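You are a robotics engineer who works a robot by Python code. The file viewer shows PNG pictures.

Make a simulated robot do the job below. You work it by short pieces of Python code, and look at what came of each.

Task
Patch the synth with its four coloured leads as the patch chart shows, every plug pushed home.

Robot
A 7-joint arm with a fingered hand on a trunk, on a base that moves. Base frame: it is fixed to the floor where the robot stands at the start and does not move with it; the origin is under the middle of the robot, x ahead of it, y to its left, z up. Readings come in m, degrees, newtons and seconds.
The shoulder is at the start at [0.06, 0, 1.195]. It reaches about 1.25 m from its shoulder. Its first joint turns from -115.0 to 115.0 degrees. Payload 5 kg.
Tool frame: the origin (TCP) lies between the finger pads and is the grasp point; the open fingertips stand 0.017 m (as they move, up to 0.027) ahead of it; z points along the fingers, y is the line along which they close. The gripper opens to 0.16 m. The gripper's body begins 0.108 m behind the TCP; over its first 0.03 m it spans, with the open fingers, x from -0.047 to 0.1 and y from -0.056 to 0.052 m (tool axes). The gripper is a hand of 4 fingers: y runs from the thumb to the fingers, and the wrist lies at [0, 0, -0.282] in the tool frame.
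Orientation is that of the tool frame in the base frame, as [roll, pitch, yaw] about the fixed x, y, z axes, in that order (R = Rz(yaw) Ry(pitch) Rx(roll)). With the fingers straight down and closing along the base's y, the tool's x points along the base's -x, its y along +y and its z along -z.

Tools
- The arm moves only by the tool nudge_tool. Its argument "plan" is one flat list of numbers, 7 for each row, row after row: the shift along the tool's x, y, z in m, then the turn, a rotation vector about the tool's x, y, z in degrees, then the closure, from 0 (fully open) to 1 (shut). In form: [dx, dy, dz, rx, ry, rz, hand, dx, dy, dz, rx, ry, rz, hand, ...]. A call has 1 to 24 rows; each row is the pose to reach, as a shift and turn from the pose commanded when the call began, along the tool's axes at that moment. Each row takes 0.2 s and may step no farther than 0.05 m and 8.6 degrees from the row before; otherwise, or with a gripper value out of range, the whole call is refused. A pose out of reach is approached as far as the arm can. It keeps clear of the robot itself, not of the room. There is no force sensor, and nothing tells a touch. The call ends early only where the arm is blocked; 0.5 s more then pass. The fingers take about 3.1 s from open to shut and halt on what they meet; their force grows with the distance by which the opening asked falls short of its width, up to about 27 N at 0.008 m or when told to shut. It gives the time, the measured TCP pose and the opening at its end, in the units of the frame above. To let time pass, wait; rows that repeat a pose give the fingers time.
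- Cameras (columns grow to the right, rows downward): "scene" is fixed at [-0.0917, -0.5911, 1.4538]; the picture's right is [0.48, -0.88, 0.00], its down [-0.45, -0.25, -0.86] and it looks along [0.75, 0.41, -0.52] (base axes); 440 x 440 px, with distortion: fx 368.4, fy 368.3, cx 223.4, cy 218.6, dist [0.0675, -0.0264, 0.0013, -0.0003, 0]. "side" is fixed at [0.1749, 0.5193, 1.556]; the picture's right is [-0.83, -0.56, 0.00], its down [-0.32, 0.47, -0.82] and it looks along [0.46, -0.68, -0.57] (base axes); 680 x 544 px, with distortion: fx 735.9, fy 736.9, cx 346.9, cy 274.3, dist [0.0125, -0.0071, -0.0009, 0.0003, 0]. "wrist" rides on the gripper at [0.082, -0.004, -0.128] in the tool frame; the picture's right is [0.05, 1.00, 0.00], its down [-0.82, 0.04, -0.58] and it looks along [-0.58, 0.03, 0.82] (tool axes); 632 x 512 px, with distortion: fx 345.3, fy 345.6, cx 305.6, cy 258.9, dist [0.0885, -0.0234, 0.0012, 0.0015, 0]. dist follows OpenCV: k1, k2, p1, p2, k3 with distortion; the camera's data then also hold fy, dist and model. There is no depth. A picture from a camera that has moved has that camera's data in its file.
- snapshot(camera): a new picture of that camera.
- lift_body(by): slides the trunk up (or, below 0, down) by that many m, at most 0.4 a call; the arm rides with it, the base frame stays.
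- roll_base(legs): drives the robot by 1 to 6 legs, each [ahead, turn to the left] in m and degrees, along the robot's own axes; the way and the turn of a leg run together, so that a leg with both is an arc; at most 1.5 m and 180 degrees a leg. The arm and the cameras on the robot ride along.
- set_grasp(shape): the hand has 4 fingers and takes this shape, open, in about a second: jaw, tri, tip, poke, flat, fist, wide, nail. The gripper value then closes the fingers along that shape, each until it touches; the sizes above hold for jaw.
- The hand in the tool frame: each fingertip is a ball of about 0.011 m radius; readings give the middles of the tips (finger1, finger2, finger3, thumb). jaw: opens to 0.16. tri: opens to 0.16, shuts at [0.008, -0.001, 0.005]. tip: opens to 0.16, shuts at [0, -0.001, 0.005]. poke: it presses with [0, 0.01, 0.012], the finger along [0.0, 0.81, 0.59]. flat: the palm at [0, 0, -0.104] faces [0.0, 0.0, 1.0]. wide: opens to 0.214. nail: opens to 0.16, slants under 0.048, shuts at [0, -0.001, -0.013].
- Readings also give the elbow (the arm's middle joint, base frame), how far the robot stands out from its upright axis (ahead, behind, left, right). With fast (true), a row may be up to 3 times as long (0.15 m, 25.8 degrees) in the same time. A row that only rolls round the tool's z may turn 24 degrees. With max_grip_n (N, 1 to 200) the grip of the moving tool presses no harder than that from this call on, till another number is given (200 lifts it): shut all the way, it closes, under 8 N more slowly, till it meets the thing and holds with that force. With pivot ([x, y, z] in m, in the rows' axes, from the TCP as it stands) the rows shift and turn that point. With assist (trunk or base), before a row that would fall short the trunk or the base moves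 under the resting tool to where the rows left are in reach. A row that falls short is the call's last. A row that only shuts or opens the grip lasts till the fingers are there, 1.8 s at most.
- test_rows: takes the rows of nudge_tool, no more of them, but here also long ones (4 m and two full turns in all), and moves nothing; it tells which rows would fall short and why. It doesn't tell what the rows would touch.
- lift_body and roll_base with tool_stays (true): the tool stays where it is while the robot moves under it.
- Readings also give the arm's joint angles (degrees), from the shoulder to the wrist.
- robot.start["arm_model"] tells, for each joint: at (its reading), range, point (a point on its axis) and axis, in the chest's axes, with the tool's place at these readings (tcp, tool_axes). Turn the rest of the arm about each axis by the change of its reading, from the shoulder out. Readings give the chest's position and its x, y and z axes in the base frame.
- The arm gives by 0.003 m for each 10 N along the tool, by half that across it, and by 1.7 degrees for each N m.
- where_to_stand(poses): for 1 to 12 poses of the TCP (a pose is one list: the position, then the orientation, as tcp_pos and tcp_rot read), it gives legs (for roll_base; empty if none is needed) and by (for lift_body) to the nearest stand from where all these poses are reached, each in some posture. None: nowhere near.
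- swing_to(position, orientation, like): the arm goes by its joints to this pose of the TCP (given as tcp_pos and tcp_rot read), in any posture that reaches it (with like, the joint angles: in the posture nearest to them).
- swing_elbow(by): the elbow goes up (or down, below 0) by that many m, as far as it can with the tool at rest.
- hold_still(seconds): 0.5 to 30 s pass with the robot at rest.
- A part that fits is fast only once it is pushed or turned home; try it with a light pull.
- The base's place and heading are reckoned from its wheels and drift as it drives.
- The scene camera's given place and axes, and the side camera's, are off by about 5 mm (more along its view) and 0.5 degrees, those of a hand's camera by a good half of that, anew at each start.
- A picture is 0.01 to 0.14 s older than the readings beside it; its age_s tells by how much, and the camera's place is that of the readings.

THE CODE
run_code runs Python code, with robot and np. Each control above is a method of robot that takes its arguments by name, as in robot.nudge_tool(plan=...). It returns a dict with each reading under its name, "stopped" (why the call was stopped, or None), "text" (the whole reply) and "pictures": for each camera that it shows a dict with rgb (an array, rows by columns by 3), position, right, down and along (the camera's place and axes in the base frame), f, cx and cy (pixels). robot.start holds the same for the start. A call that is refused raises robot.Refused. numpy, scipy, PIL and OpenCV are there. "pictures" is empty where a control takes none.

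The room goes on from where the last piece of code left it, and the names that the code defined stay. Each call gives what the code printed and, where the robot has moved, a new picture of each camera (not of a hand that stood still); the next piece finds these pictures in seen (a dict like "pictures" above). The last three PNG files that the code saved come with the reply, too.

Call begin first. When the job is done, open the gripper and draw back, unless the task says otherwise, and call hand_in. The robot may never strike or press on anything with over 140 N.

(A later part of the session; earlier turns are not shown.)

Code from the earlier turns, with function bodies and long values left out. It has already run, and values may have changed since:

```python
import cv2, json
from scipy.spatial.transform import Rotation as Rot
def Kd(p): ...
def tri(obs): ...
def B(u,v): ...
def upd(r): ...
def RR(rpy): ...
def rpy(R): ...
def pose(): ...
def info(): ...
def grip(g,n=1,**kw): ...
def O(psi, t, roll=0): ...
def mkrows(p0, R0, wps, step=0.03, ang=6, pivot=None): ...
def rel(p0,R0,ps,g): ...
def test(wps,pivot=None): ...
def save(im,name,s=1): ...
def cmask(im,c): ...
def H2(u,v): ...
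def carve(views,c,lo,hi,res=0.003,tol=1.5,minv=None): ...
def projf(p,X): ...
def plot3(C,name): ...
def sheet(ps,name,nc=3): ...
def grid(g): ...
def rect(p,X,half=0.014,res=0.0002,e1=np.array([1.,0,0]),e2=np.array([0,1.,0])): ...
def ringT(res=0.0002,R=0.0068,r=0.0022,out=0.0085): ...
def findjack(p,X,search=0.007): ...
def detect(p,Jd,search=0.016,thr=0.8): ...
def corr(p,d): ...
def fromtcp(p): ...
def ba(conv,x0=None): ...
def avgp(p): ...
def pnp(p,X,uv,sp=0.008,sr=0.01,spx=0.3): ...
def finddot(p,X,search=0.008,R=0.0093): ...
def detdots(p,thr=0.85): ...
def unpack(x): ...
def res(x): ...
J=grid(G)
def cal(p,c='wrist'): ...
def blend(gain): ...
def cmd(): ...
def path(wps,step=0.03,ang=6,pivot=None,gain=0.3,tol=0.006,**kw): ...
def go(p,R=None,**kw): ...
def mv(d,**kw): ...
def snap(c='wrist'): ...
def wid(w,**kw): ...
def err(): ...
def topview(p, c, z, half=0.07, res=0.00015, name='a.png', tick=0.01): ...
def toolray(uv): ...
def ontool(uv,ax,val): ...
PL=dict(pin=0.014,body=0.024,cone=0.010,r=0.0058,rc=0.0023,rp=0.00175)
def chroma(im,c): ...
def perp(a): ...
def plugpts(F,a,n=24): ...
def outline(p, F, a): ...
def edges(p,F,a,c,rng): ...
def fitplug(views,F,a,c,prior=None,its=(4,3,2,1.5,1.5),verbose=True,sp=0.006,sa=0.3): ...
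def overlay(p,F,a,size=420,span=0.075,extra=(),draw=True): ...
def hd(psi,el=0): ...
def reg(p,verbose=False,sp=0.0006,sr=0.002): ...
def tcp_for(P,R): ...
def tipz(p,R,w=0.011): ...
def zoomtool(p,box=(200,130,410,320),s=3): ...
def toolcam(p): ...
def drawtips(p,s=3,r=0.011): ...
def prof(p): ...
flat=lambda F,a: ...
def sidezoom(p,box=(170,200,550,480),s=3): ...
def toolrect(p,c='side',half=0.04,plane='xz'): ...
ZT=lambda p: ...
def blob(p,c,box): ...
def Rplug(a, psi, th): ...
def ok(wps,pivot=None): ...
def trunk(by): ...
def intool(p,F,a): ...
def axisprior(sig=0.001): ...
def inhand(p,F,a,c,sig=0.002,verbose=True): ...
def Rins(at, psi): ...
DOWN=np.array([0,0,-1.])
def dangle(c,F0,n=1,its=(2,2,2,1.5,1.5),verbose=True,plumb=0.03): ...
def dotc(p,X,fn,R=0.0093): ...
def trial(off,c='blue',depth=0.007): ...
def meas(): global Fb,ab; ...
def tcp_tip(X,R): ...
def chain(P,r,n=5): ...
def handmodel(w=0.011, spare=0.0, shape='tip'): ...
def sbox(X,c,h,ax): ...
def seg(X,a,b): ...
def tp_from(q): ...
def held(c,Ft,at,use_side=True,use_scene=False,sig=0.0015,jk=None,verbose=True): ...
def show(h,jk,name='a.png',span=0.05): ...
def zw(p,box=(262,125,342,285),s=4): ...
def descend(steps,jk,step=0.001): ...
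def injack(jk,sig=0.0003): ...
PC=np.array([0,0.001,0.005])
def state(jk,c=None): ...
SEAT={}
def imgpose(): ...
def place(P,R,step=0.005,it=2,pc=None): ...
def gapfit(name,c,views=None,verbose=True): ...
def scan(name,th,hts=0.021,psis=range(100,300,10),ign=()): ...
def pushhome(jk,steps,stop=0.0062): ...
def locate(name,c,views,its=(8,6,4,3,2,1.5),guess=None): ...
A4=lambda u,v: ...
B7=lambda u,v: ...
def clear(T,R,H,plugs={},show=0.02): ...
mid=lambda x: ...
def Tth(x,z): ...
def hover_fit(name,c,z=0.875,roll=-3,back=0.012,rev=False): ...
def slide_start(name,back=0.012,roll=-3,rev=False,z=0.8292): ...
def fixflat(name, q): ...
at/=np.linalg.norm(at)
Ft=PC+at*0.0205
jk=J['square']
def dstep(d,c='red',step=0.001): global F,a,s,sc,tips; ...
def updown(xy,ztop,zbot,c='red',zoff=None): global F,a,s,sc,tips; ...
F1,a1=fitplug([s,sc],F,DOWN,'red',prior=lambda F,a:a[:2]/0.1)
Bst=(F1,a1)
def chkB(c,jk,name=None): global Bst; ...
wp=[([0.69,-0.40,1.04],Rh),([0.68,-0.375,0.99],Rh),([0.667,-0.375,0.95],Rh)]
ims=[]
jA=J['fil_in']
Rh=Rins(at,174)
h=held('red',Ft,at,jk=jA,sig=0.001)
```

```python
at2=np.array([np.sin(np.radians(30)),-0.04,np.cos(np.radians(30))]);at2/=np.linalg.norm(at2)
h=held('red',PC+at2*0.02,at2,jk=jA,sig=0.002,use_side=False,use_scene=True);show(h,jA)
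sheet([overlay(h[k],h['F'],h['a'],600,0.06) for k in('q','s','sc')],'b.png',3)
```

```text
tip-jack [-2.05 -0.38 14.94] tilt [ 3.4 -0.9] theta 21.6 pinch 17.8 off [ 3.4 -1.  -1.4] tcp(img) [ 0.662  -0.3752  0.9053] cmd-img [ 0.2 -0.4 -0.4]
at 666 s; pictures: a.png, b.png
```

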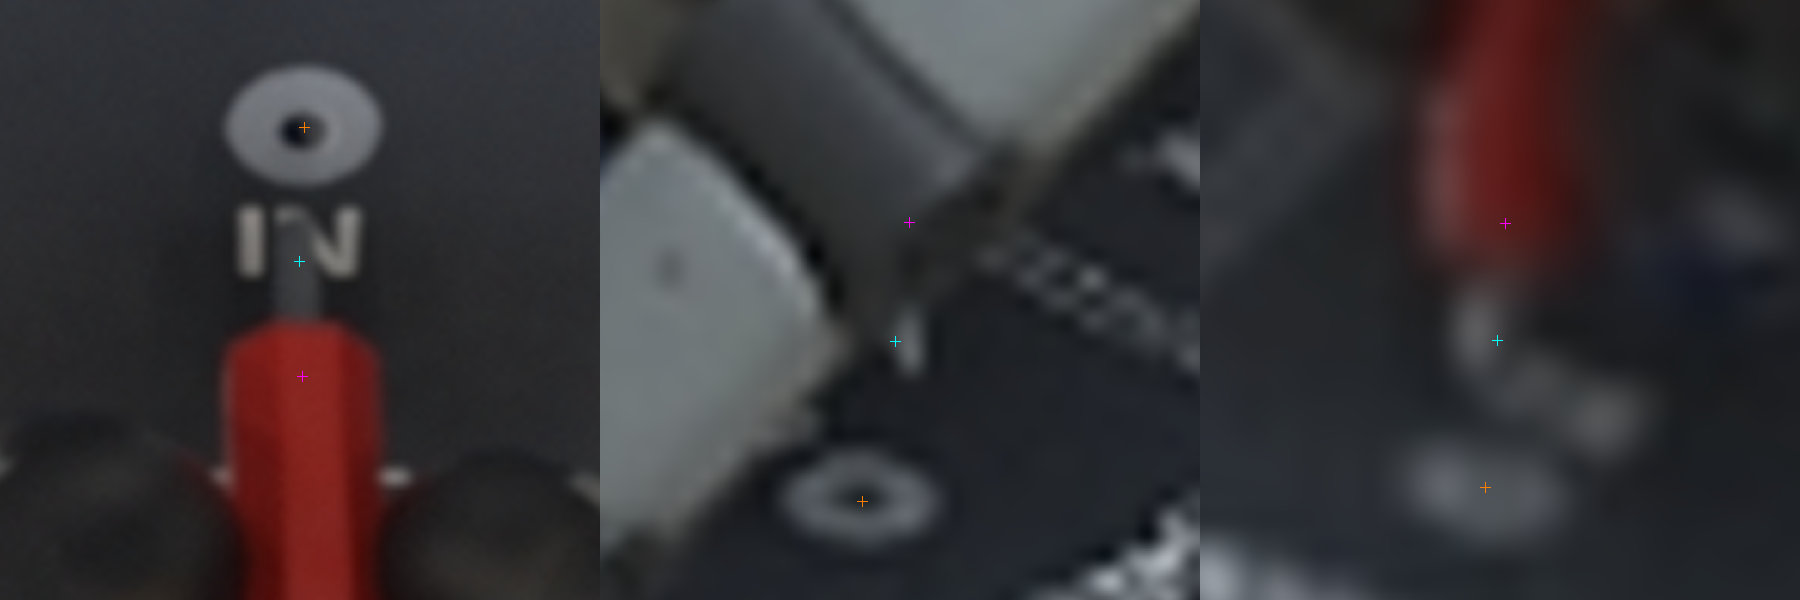

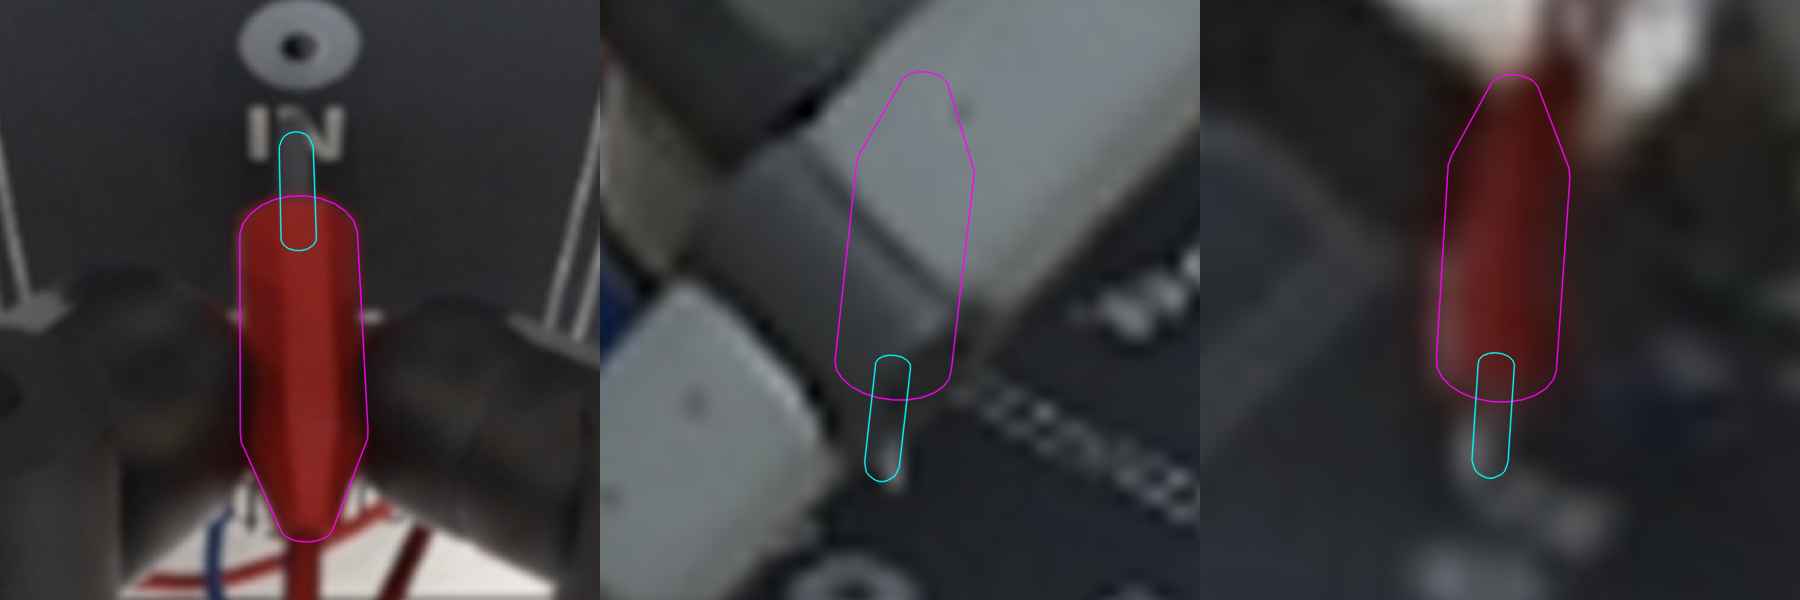

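```python
def ovpix(p,F,a,xy,size=600,span=0.06):
    c=projf(p,F-a*0.008)[0];dist=np.linalg.norm(F-p['position']);s_=size/(span/dist*p['f']);return c+(np.array(xy)-size/2)/s_
uw=ovpix(h['q'],h['F'],h['a'],(297,135));us=ovpix(h['s'],h['F'],h['a'],(293,472));uc=ovpix(h['sc'],h['F'],h['a'],(278,462))
for ob in([(h['q'],uw),(h['s'],us)],[(h['q'],uw),(h['s'],us),(h['sc'],uc)]):
    X,e=tri(ob);print((X-jA)*1000,e,'tool',h['tR'].T@(X-h['tp']), np.linalg.norm(h['tR'].T@(X-h['tp'])-PC))
def crop(p,X,size=600,span=0.03,marks=(),gam=0.6):
    c=projf(p,X)[0];dist=np.linalg.norm(X-p['position']);s_=size/(span/dist*p['f'])
    M=np.array([[s_,0,size/2-s_*c[0]],[0,s_,size/2-s_*c[1]]]);im=cv2.warpAffine(p['rgb'],M,(size,size),flags=cv2.INTER_CUBIC)
    im=(255*(im/255.)**gam).astype(np.uint8)
    for Y,col in marks:
        x,y=projf(p,Y)[0]*s_+M[:,2];cv2.drawMarker(im,(int(round(x)),int(round(y))),col,cv2.MARKER_CROSS,11,1)
    return im
X,e=tri([(h['q'],uw),(h['s'],us)])
sheet([crop(h[k],X,600,0.04,[(X,(0,255,255)),(jA,(255,128,0))]) for k in('q','s','sc')],'a.png',3)
```

```text
[-3.7299  0.0164 16.436 ] [0.0001, 0.0001] tool [ 0.016  -0.0013  0.031 ] 0.0306408221729131
[-3.8642  0.2587 16.8748] [0.0003, 0.0002, 0.0004] tool [ 0.0159 -0.0011  0.0306] 0.03021895338675701
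at 666 s; pictures: a.png
```

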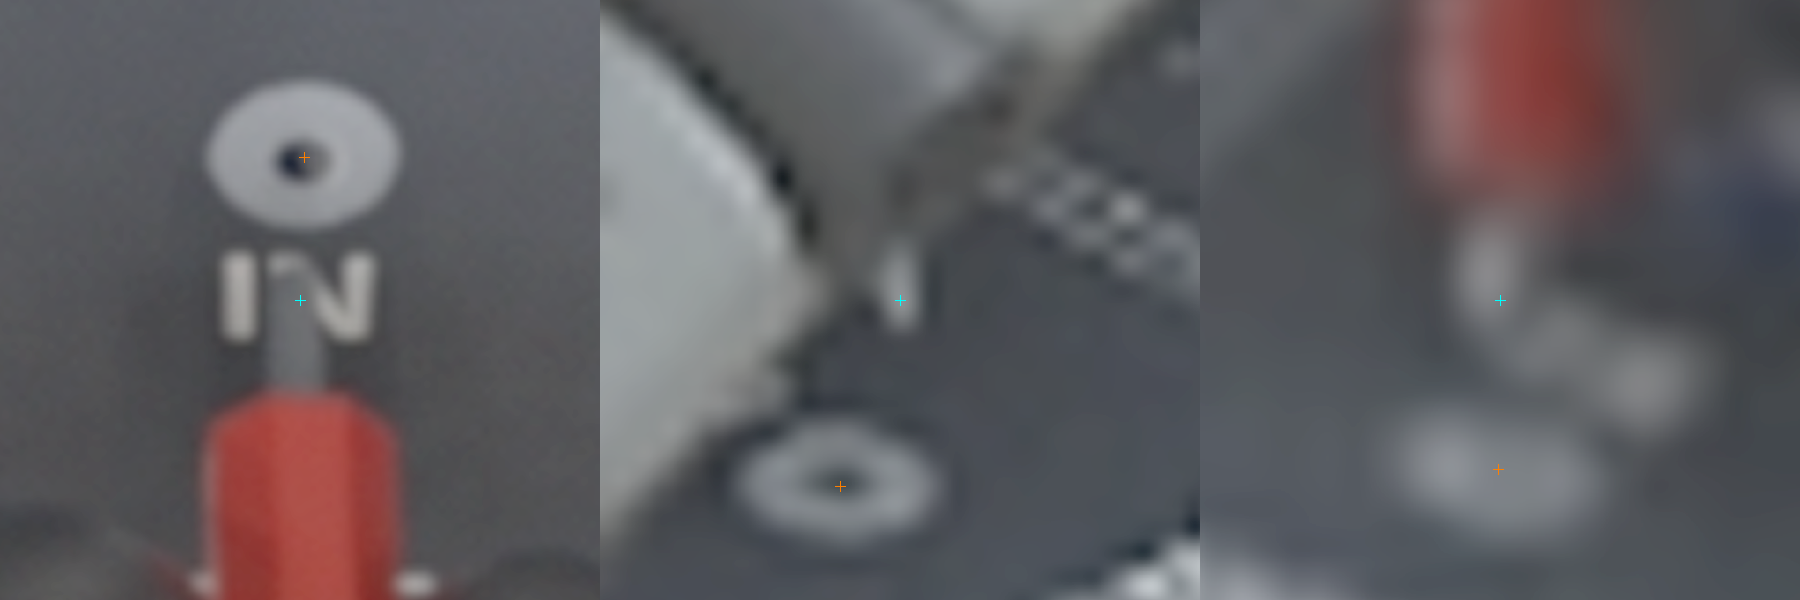

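```python
ball=h['tR'].T@(X-h['tp']);at=(ball-PC-np.array([0,-0.0008,0]));at/=np.linalg.norm(at);print(at,np.degrees(np.arctan2(at[0],at[2])))
tipt=ball+at*PL['rp'];Ft=tipt-at*PL['pin']
at_use=np.array([np.sin(np.radians(29.5)),at[1],np.cos(np.radians(29.5))]);at_use/=np.linalg.norm(at_use)
Rh=Rins(at_use,175);print(Rot.from_matrix(Rh).as_euler('xyz',degrees=True))
def tipstate(jk,tipt,name='a.png'):
    w,q,tp,tR=imgpose();s=cal(snap('side'),'side');sc=cal(snap('scene'),'scene');X=tp+tR@tipt;Xb=X-tR@at*PL['rp']
    print('tip-jack',np.round((X-jk)*1000,2),'img-cmd',np.round((tp-cmd()[0])*1000,2))
    if name: sheet([crop(p,jk+[0,0,0.004],600,0.04,[(Xb,(0,255,255)),(jk,(255,128,0))]) for p in(q,s,sc)],name,3)
    return X-jk
go(tcp_tip(jA+[0,0,0.006],Rh),Rh,step=0.003,ang=2,gain=0);e=tipstate(jA,tipt,None)
mv(np.array([0,0,0.003])-e,step=0.002,gain=0);e=tipstate(jA,tipt);chkB('red',jk)
```

```text
[ 0.5219 -0.0498  0.8515] 31.5065701375649
[176.724   29.4599 168.3616]
tip-jack [-0.02  0.19  6.21] img-cmd [-0.18  0.24  0.2 ]
tip-jack [ 0.46 -0.12  2.97] img-cmd [0.27 0.13 0.17]
B tip-jack [-1.2 -0.3  0.2] a [-0.24 -0.03 -0.97]
at 668 s; pictures: scene, wrist, side, a.png
```

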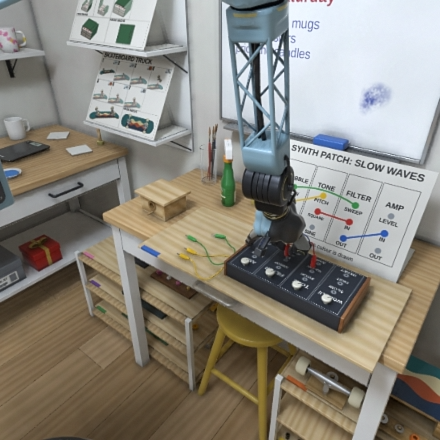

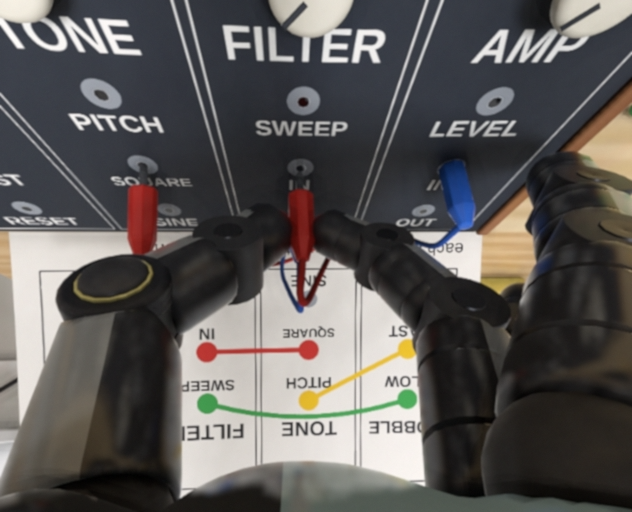

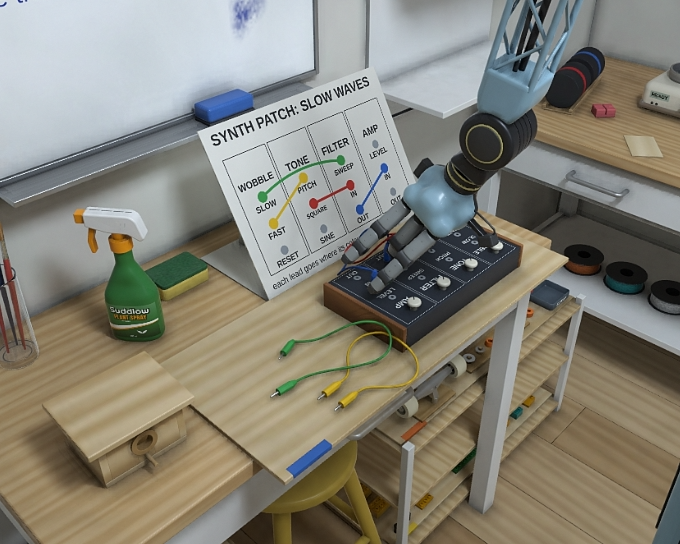

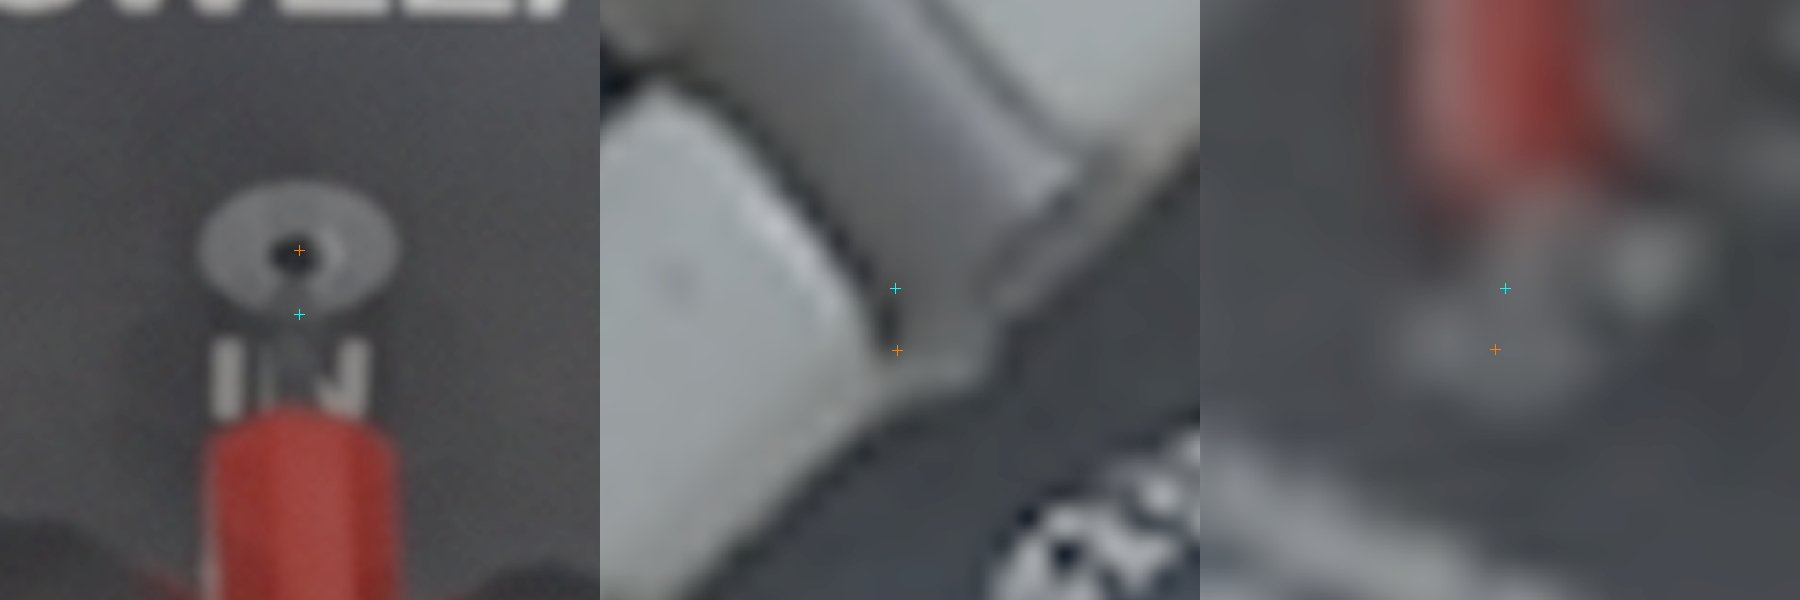

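```python
mv([-0.0002,0.0004,0],gain=0)
ims=descend([0.002,0.0015,0.0015,0.0015,0.0015],jA)
ims=[(255*(i/255.)**0.6).astype(np.uint8) for i in ims]
sheet(ims,'a.png',5);tipstate(jA,tipt,None)
```

```text
cmd z 0.8914 img-cmd [0.19 0.4  0.26] rot [-0.09 -0.24  0.05] meas [1.  0.  1.6] sp1 [0.0297, 0.099, 0.0023] w 0.0094
cmd z 0.8899 img-cmd [0.36 0.2  0.03] rot [-0.1  -0.24  0.05] meas [ 0.3 -0.2  0.2] sp1 [0.0297, 0.099, 0.0023] w 0.0094
cmd z 0.8884 img-cmd [0.48 0.1  0.28] rot [-0.1  -0.25  0.05] meas [ 0.5 -0.2  0.9] sp1 [0.0297, 0.099, 0.0023] w 0.0094
cmd z 0.8869 img-cmd [0.57 0.03 0.93] rot [-0.1  -0.26  0.05] meas [ 1.7  0.3 -0.3] sp1 [0.0297, 0.099, 0.0023] w 0.0094
cmd z 0.8854 img-cmd [0.38 0.02 1.39] rot [-0.1  -0.27  0.05] meas [ 0.  -0.7  2.5] sp1 [0.0297, 0.099, 0.0023] w 0.0094
tip-jack [ 0.38  0.17 -3.81] img-cmd [0.39 0.02 1.39]
at 672 s; pictures: scene, wrist, side, a.png
```

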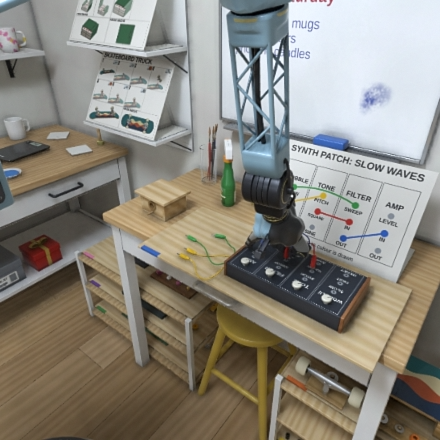

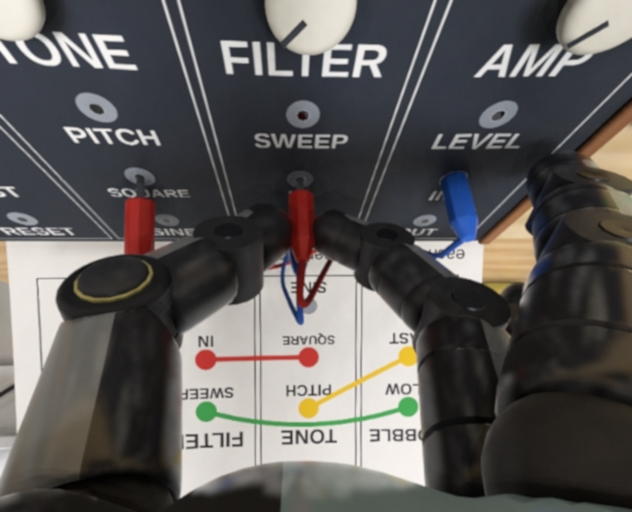

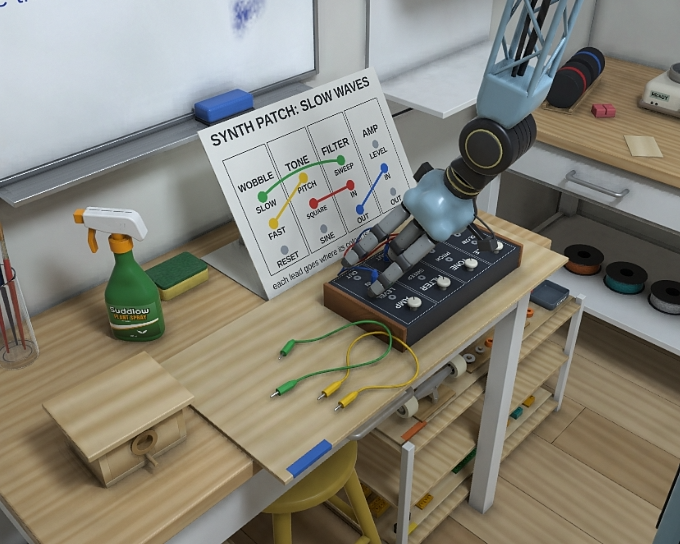

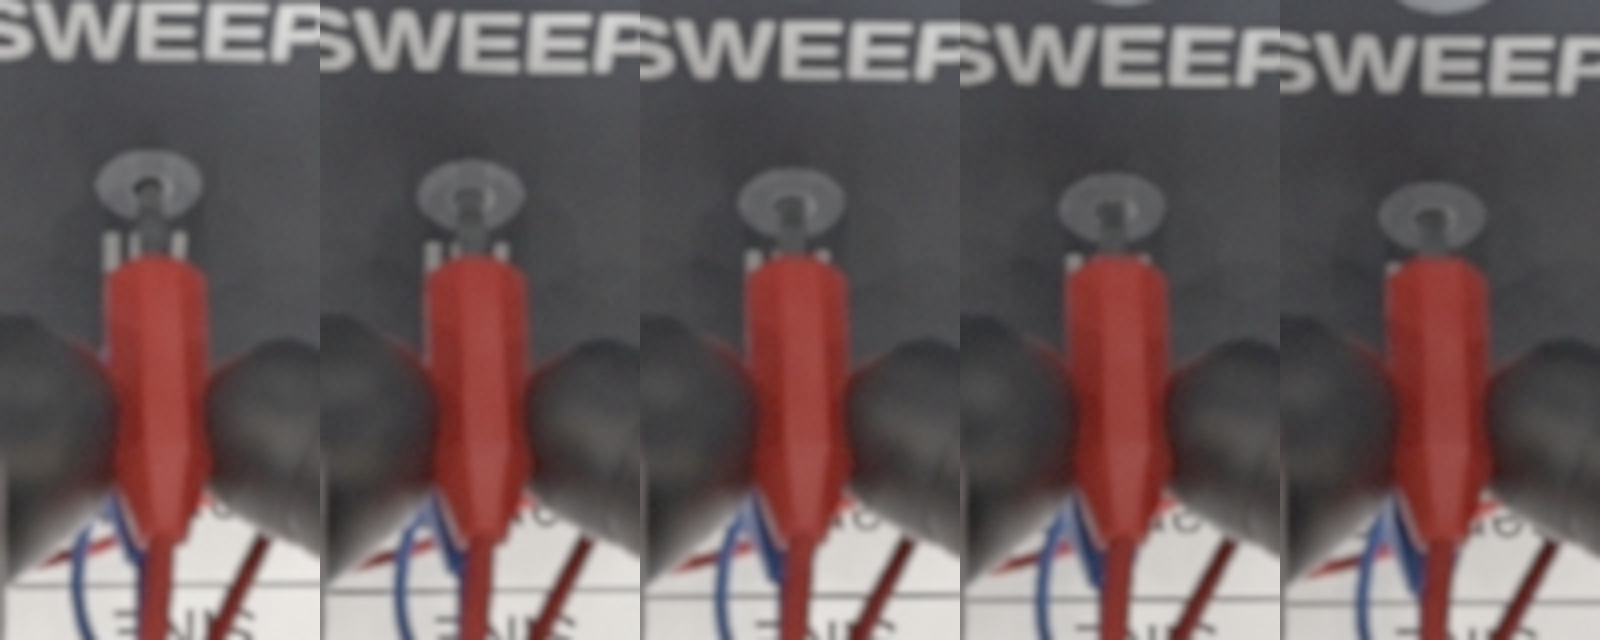

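```python
ims=descend([0.0012,0.0012],jA);tipstate(jA,tipt,None)
mv([0,0,0.0012],gain=0);wid(0.02);w=snap();ims.append(zw(w));q=reg(w)
F,a=fitplug([q],jA+[0,0,0.009],DOWN,'red',prior=injack(jA),sa=0.05);print((F-jA)*1000)
ims=[(255*(i/255.)**0.6).astype(np.uint8) for i in ims]
sheet(ims,'a.png',3);chkB('red',jk);info()
```

```text
cmd z 0.8842 img-cmd [-0.12  0.64  1.02] rot [-0.11 -0.28  0.03] meas [0.9 0.4 1.3] sp1 [0.0297, 0.099, 0.0023] w 0.0094
cmd z 0.8830 img-cmd [-0.29  0.51  1.01] rot [-0.11 -0.27  0.06] meas [-0.1  2.1  1.2] sp1 [0.0297, 0.099, 0.0023] w 0.0094
tip-jack [-0.3   0.65 -6.58] img-cmd [-0.3   0.51  1.02]
red F [ 0.6654 -0.3747  0.86  ] a [-0.0874 -0.0075 -0.9961] psi -175.1 el -85.0 med 0.14 n [39] sd [0.46 0.1  0.57] [0.4 2.9]
[0.8988 0.1965 6.0546]
B tip-jack [-1.3  0.2  1. ] a [-0.22 -0.01 -0.97]
t 675.2 pos [0.663, -0.373, 0.8842] rot [176.8, 29.7, 168.4] w 0.0199 q [43.8, 63.0, 6.9, 107.0, -39.1, -18.1, -81.2] elbow [0.3966, -0.3203, 1.5709] chest z 1.3842
at 675 s; pictures: scene, wrist, side, a.png
```

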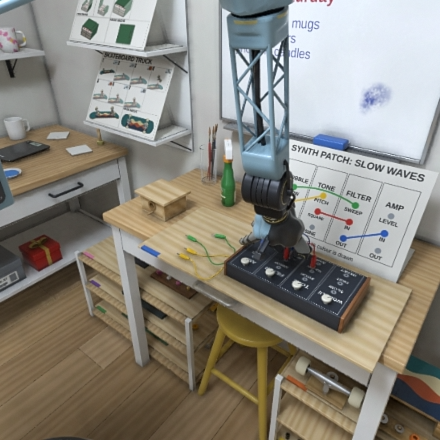

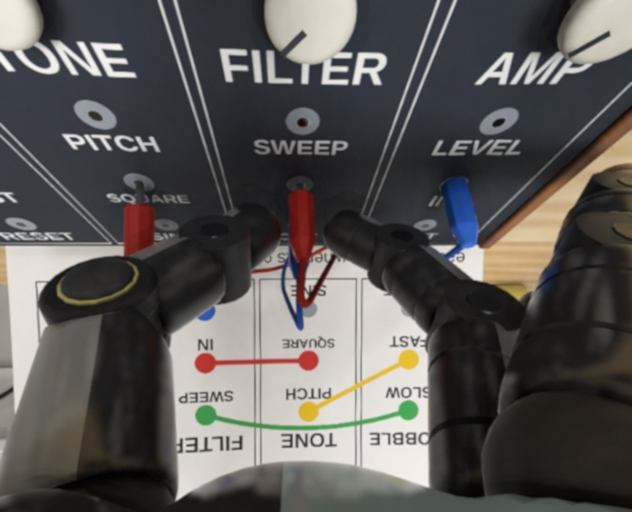

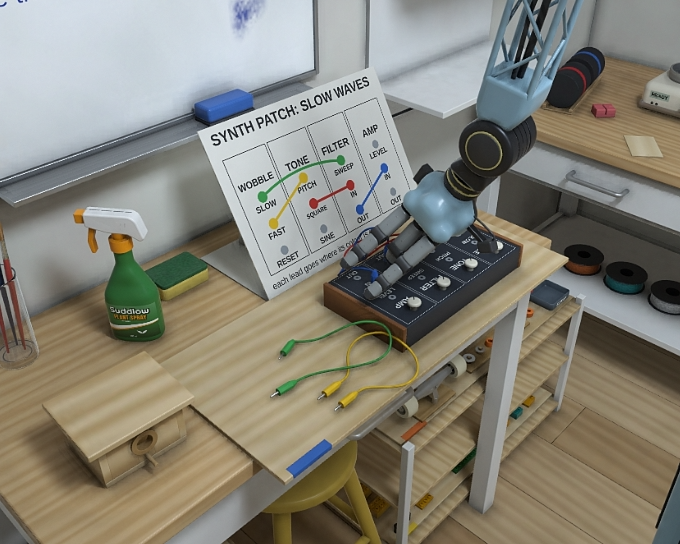

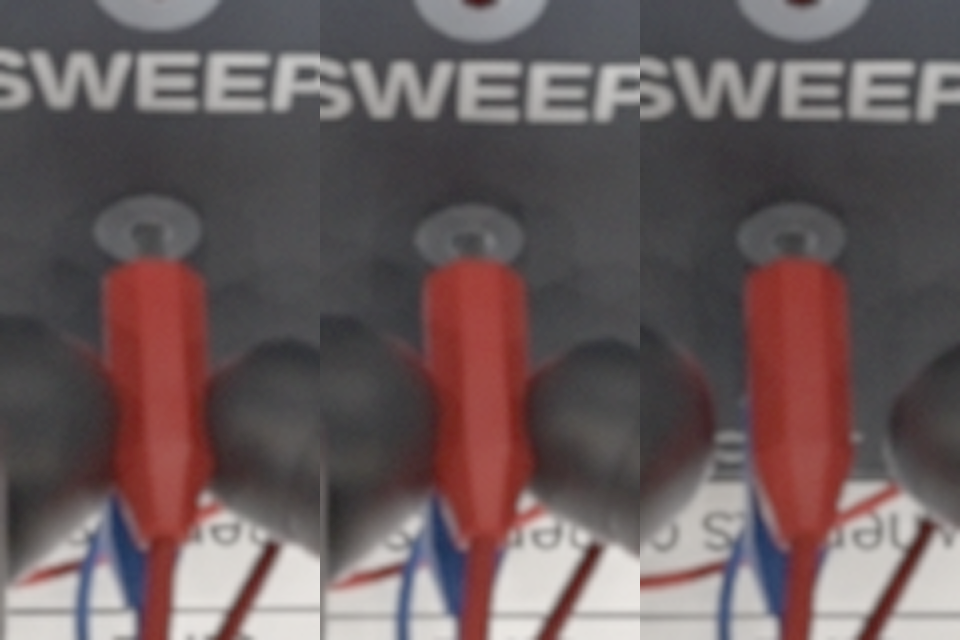

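```python
R=O(170,-15);P=jA+[0.0005,0.0,0.0075+0.0212]
print(clear(tcp_for(jA+[0,0,0.022],R),R,handmodel(0.009,1),SEAT,0.015))
w,q,tp,tR=place(P,R)
F,a,_=gapfit('fil_in','red',[q]) if False else (*fitplug([q],jA+[0,0,0.007],DOWN,'red',prior=injack(jA),sa=0.03),None)
print((F-jA)*1000);save(overlay(q,F,a,600,0.06,extra=[tp+tR@PC]),'a.png');chkB('red',jk)
```

```text
synth:2(sp1)
place err [ 0.4   0.22 -0.13]
red F [ 0.6649 -0.3744  0.8606] a [-0.0267  0.0001 -0.9996] psi 179.7 el -88.5 med 0.13 n [43] sd [0.41 0.09 0.66] [0.3 1.7]
[0.3706 0.4773 6.652 ]
B tip-jack [ 0.3  1.  -0.8] a [-0.2   0.01 -0.98]
at 677 s; pictures: scene, wrist, side, a.png
```

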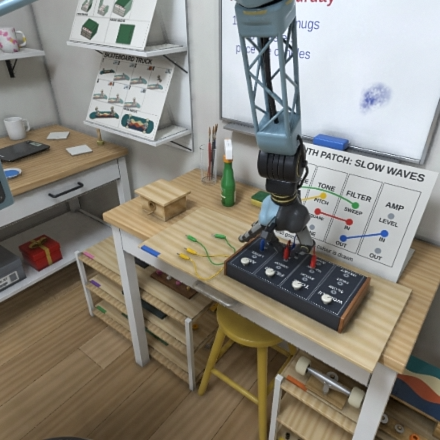

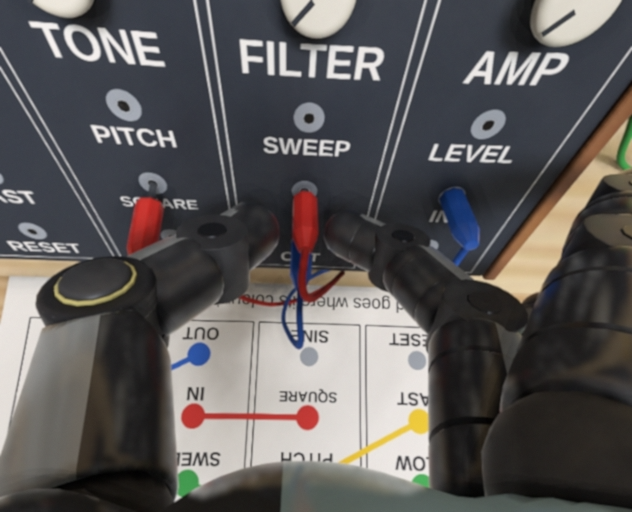

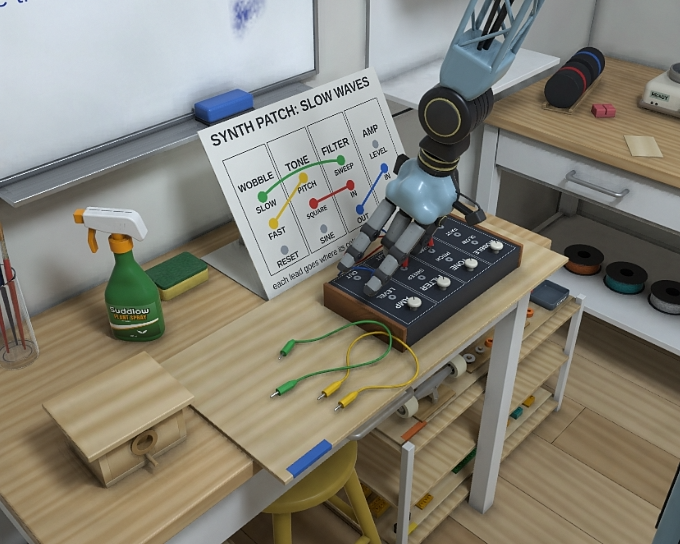

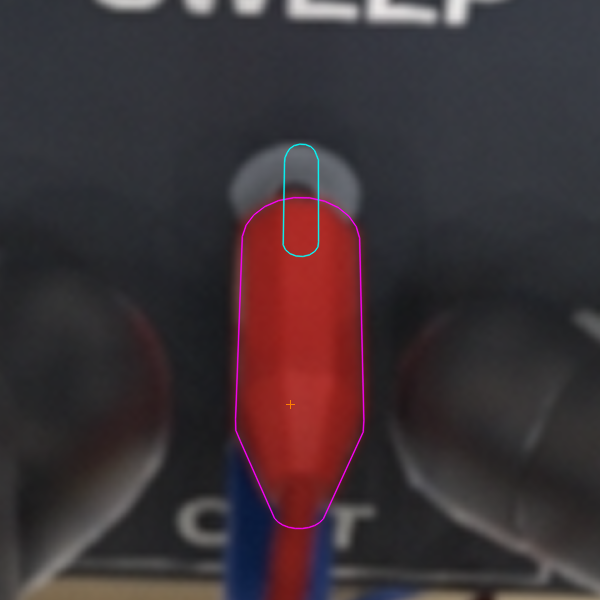

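```python
mv([0.0002,0.0008,-0.0008],gain=0)
grip(1.0,3,max_grip_n=25);state(jA)
ims=pushhome(jA,[0.003,0.002,0.002,0.0015,0.0015,0.0012,0.0012,0.001,0.001],0.0068)
ims=[(255*(i/255.)**0.6).astype(np.uint8) for i in ims];sheet(ims,'a.png',5)
```

```text
pinch [ 0.48  0.83 28.99] img-cmd [-0.25 -0.01  1.08] rot [ 0.33 -0.32  0.28] w 0.0091 [0.0298, 0.1075, 0.0004]
pinch [ 0.73  1.11 27.15] img-cmd [0.01 0.27 2.24] rot [ 0.33 -0.31  0.26] w 0.0091
pinch [ 0.94  1.09 26.3 ] img-cmd [0.21 0.26 3.39] rot [ 0.3  -0.31  0.27] w 0.0092
pinch [ 0.82  1.13 25.02] img-cmd [0.09 0.3  4.1 ] rot [ 0.29 -0.39  0.28] w 0.0091
pinch [ 0.83  0.97 24.04] img-cmd [0.1  0.14 4.63] rot [ 0.28 -0.41  0.28] w 0.0094
pinch [ 0.93  0.88 22.63] img-cmd [0.2  0.05 4.72] rot [ 0.3  -0.39  0.28] w 0.0094
pinch [ 1.06  0.78 21.26] img-cmd [ 0.33 -0.05  4.55] rot [ 0.28 -0.4   0.27] w 0.0094
pinch [ 1.6   0.85 20.11] img-cmd [0.87 0.02 4.6 ] rot [ 0.29 -0.38  0.25] w 0.0094
pinch [ 1.57  0.75 19.9 ] img-cmd [ 0.84 -0.08  5.39] rot [ 0.26 -0.41  0.26] w 0.0094
pinch [ 1.55  0.81 19.74] img-cmd [ 0.81 -0.01  6.22] rot [ 0.24 -0.49  0.26] w 0.0094
at 686 s; pictures: scene, wrist, side, a.png
```

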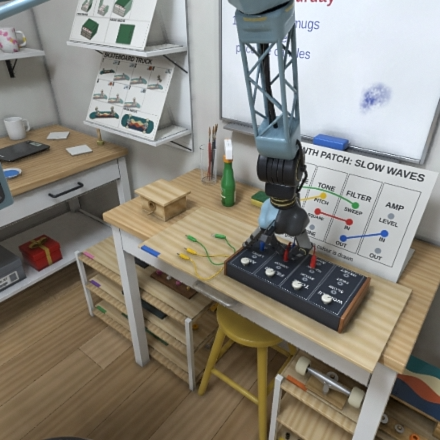

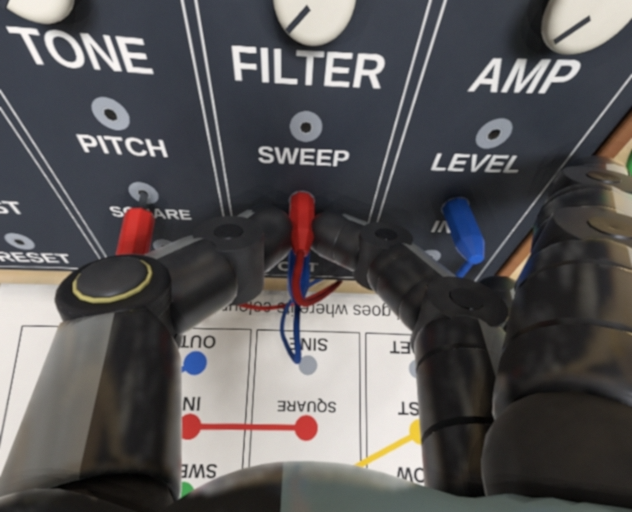

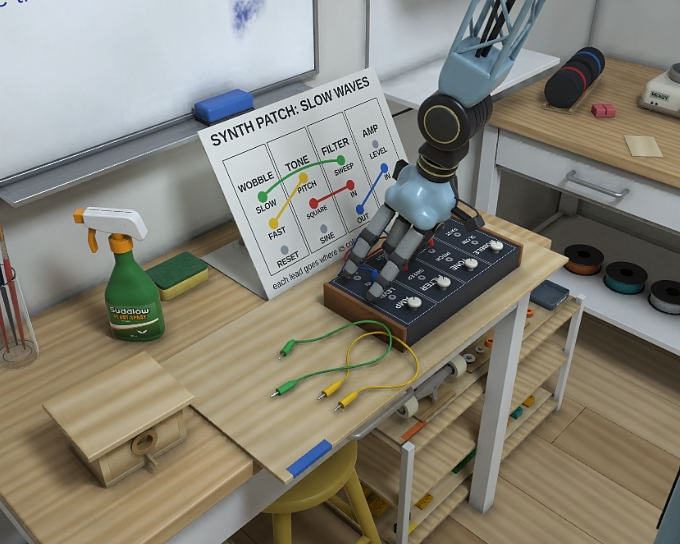

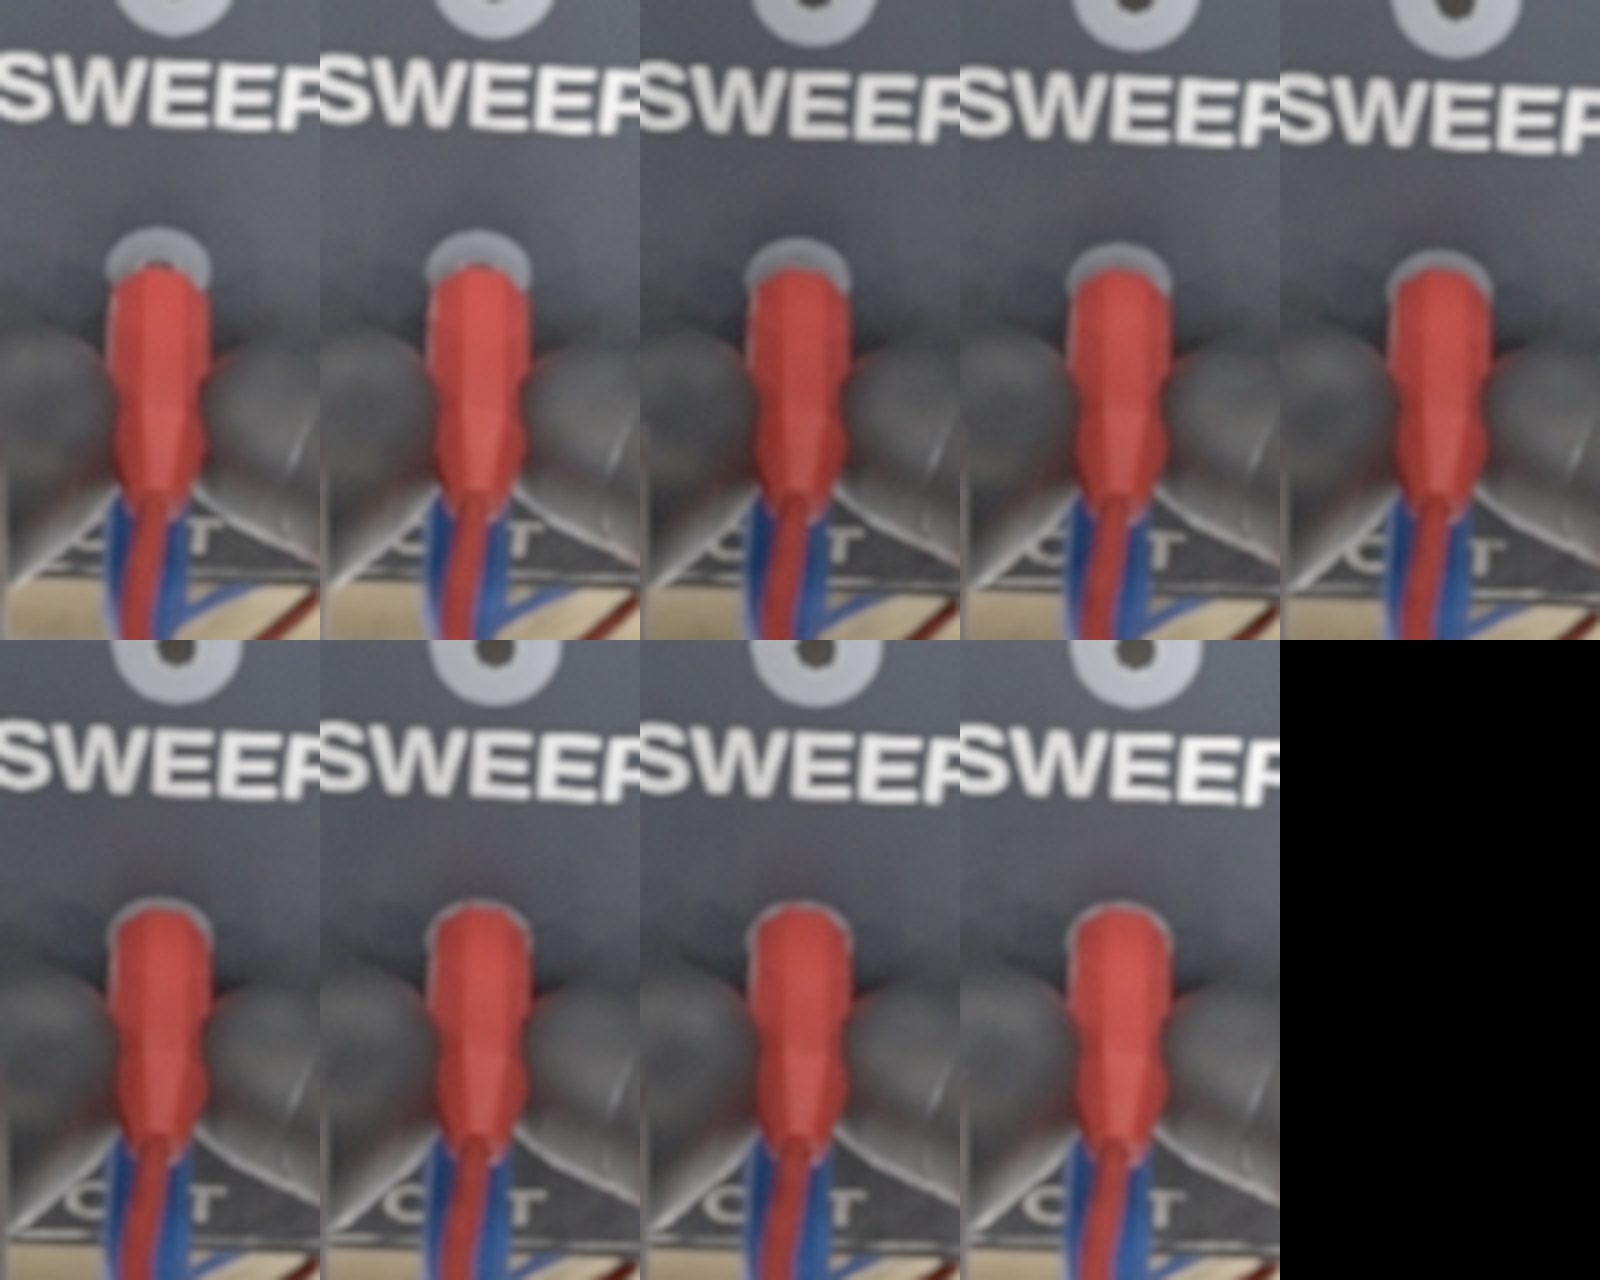

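```python
pushhome(jA,[0.001],0.0068)
mv([0,0,0.0055],step=0.002,gain=0,tol=0.02);wid(0.02);blend(0.5)
w=snap();F,a,_=gapfit('fil_in','red',[reg(w)]);gapfit('amp_in','blue',[reg(w)]);SEAT['fil_in']=(jA,DOWN)
p,R=cmd();go(p+[-0.012,0,0.045],step=0.008);w2=snap();gapfit('fil_in','red',[reg(w2)]);chkB('red',jk)
sheet([zoomtool(w),zoomtool(w2,(100,60,520,440),1.5)],'a.png',2)
```

```text
pinch [ 1.67  0.65 19.58] img-cmd [ 0.94 -0.18  7.06] rot [ 0.25 -0.46  0.27] w 0.0094
fil_in gap 0.68 xy [0.01 0.14]
amp_in gap 0.68 xy [ 0.03 -0.03]
fil_in gap 1.01 xy [-0.    0.15]
B tip-jack [ 0.2 -0.1 -0.6] a [-0.2  -0.05 -0.98]
at 691 s; pictures: scene, wrist, side, a.png
```

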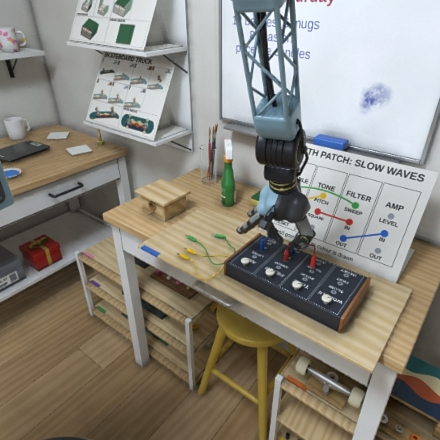

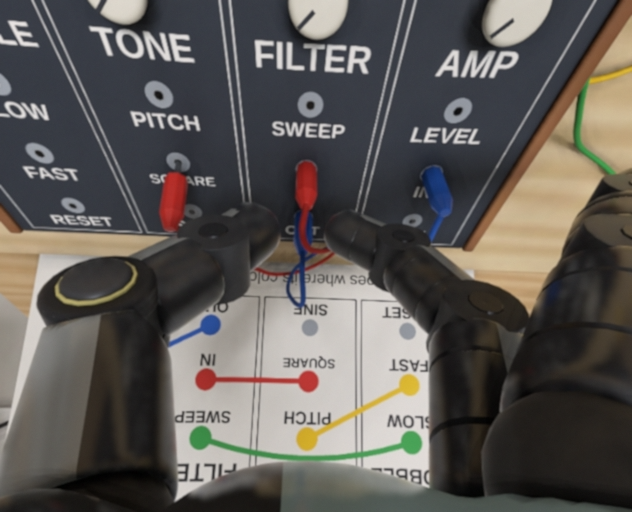

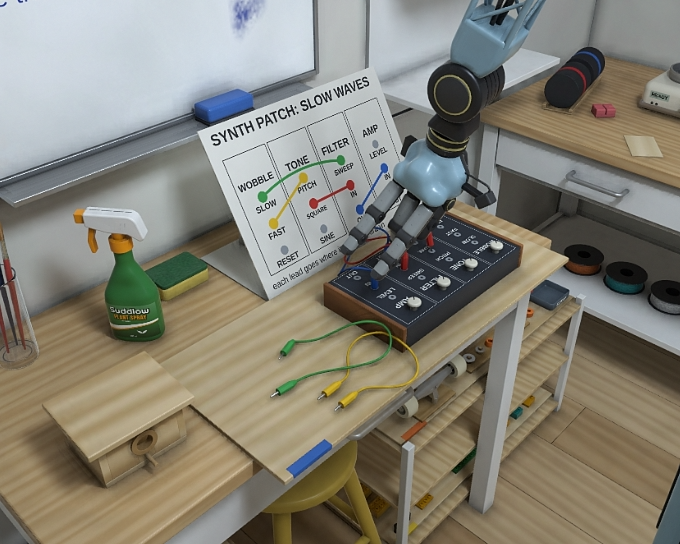

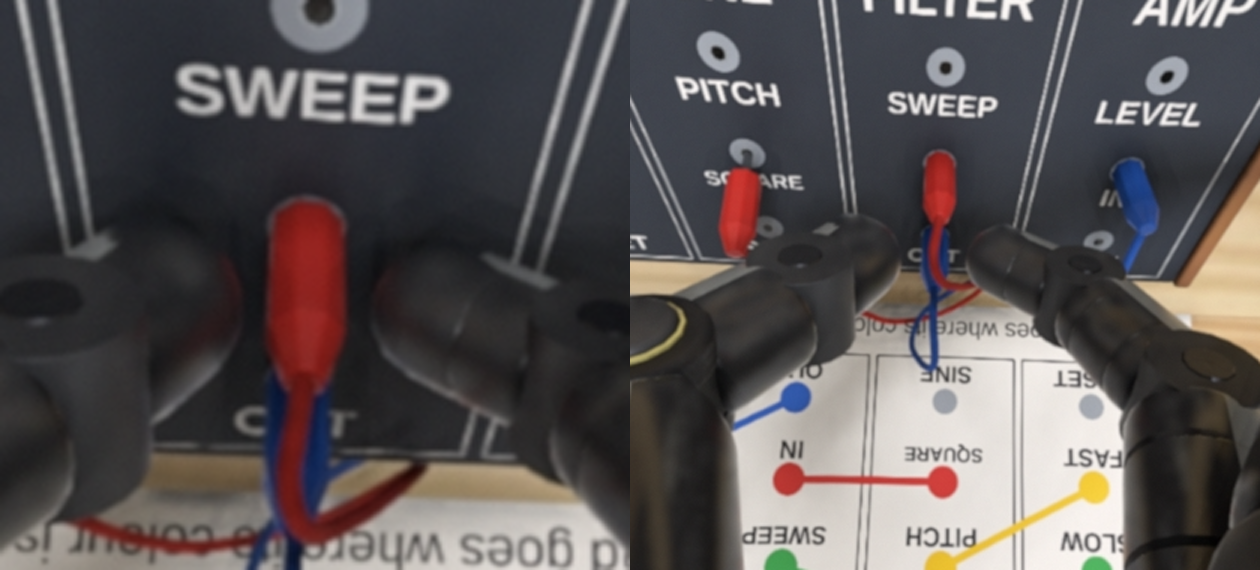

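```python
R=O(179,-8);go(cmd()[0]+[-0.005,0,0.03],step=0.01)
go(tcp_for(jk+[-0.008,0,0.08],R),R,step=0.012)
w=snap();q=reg(w);s=cal(snap('side'),'side');sc=cal(snap('scene'),'scene')
def inmouth(jk):
    def f(F,a):
        X=F+a*(PL['pin']-0.001);return np.r_[(X-jk)[:2]/0.0003,(X[2]-jk[2]-0.0003)/0.0007]
    return f
Fb,ab=fitplug([q,sc],*Bst,'red',prior=inmouth(jk));print((Fb+ab*PL['pin']-jk)*1000)
for ps in(172,176,180,184):
    R=Rplug(ab,ps,16);T=tcp_for(Fb-ab*0.021,R);R2=O(ps,-16);T2=tcp_for(jk+[0,0,0.021],R2)
    print(ps,clear(T,R,handmodel(0.02,0),SEAT,0.014),'|',clear(T,R,handmodel(0.009,1),SEAT,0.014),'|',clear(T2,R2,handmodel(0.009,1),SEAT,0.014))
sheet([overlay(p,Fb,ab,600,0.075,extra=[jk]) for p in(q,s,sc)],'a.png',3)
```

```text
red F [ 0.6548 -0.4472  0.867 ] a [-0.2176 -0.0425 -0.9751] psi -169.0 el -77.2 med 0.11 n [43, 43] sd [0.27 0.1  0.52] [0.3 1.4]
[-0.4225  0.0504 -0.6321]
172  | fil_out:5(sp3) synth:13(sp1) | synth:1(sp1) fil_out:5(sp3) fil_in:13(sp3)
176  | fil_out:8(sp3) | synth:1(sp1) fil_in:10(sp3) fil_out:10(sp3)
180 amp_in:13(sp3) | fil_out:13(sp3) | synth:1(sp1) fil_in:7(sp3) knobF:12(sp1)
184 amp_in:11(sp3) | fil_in:12(sp3) | synth:1(sp1) fil_in:5(sp3) knobF:6(sp1)
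at 695 s; pictures: scene, wrist, side, a.png
```

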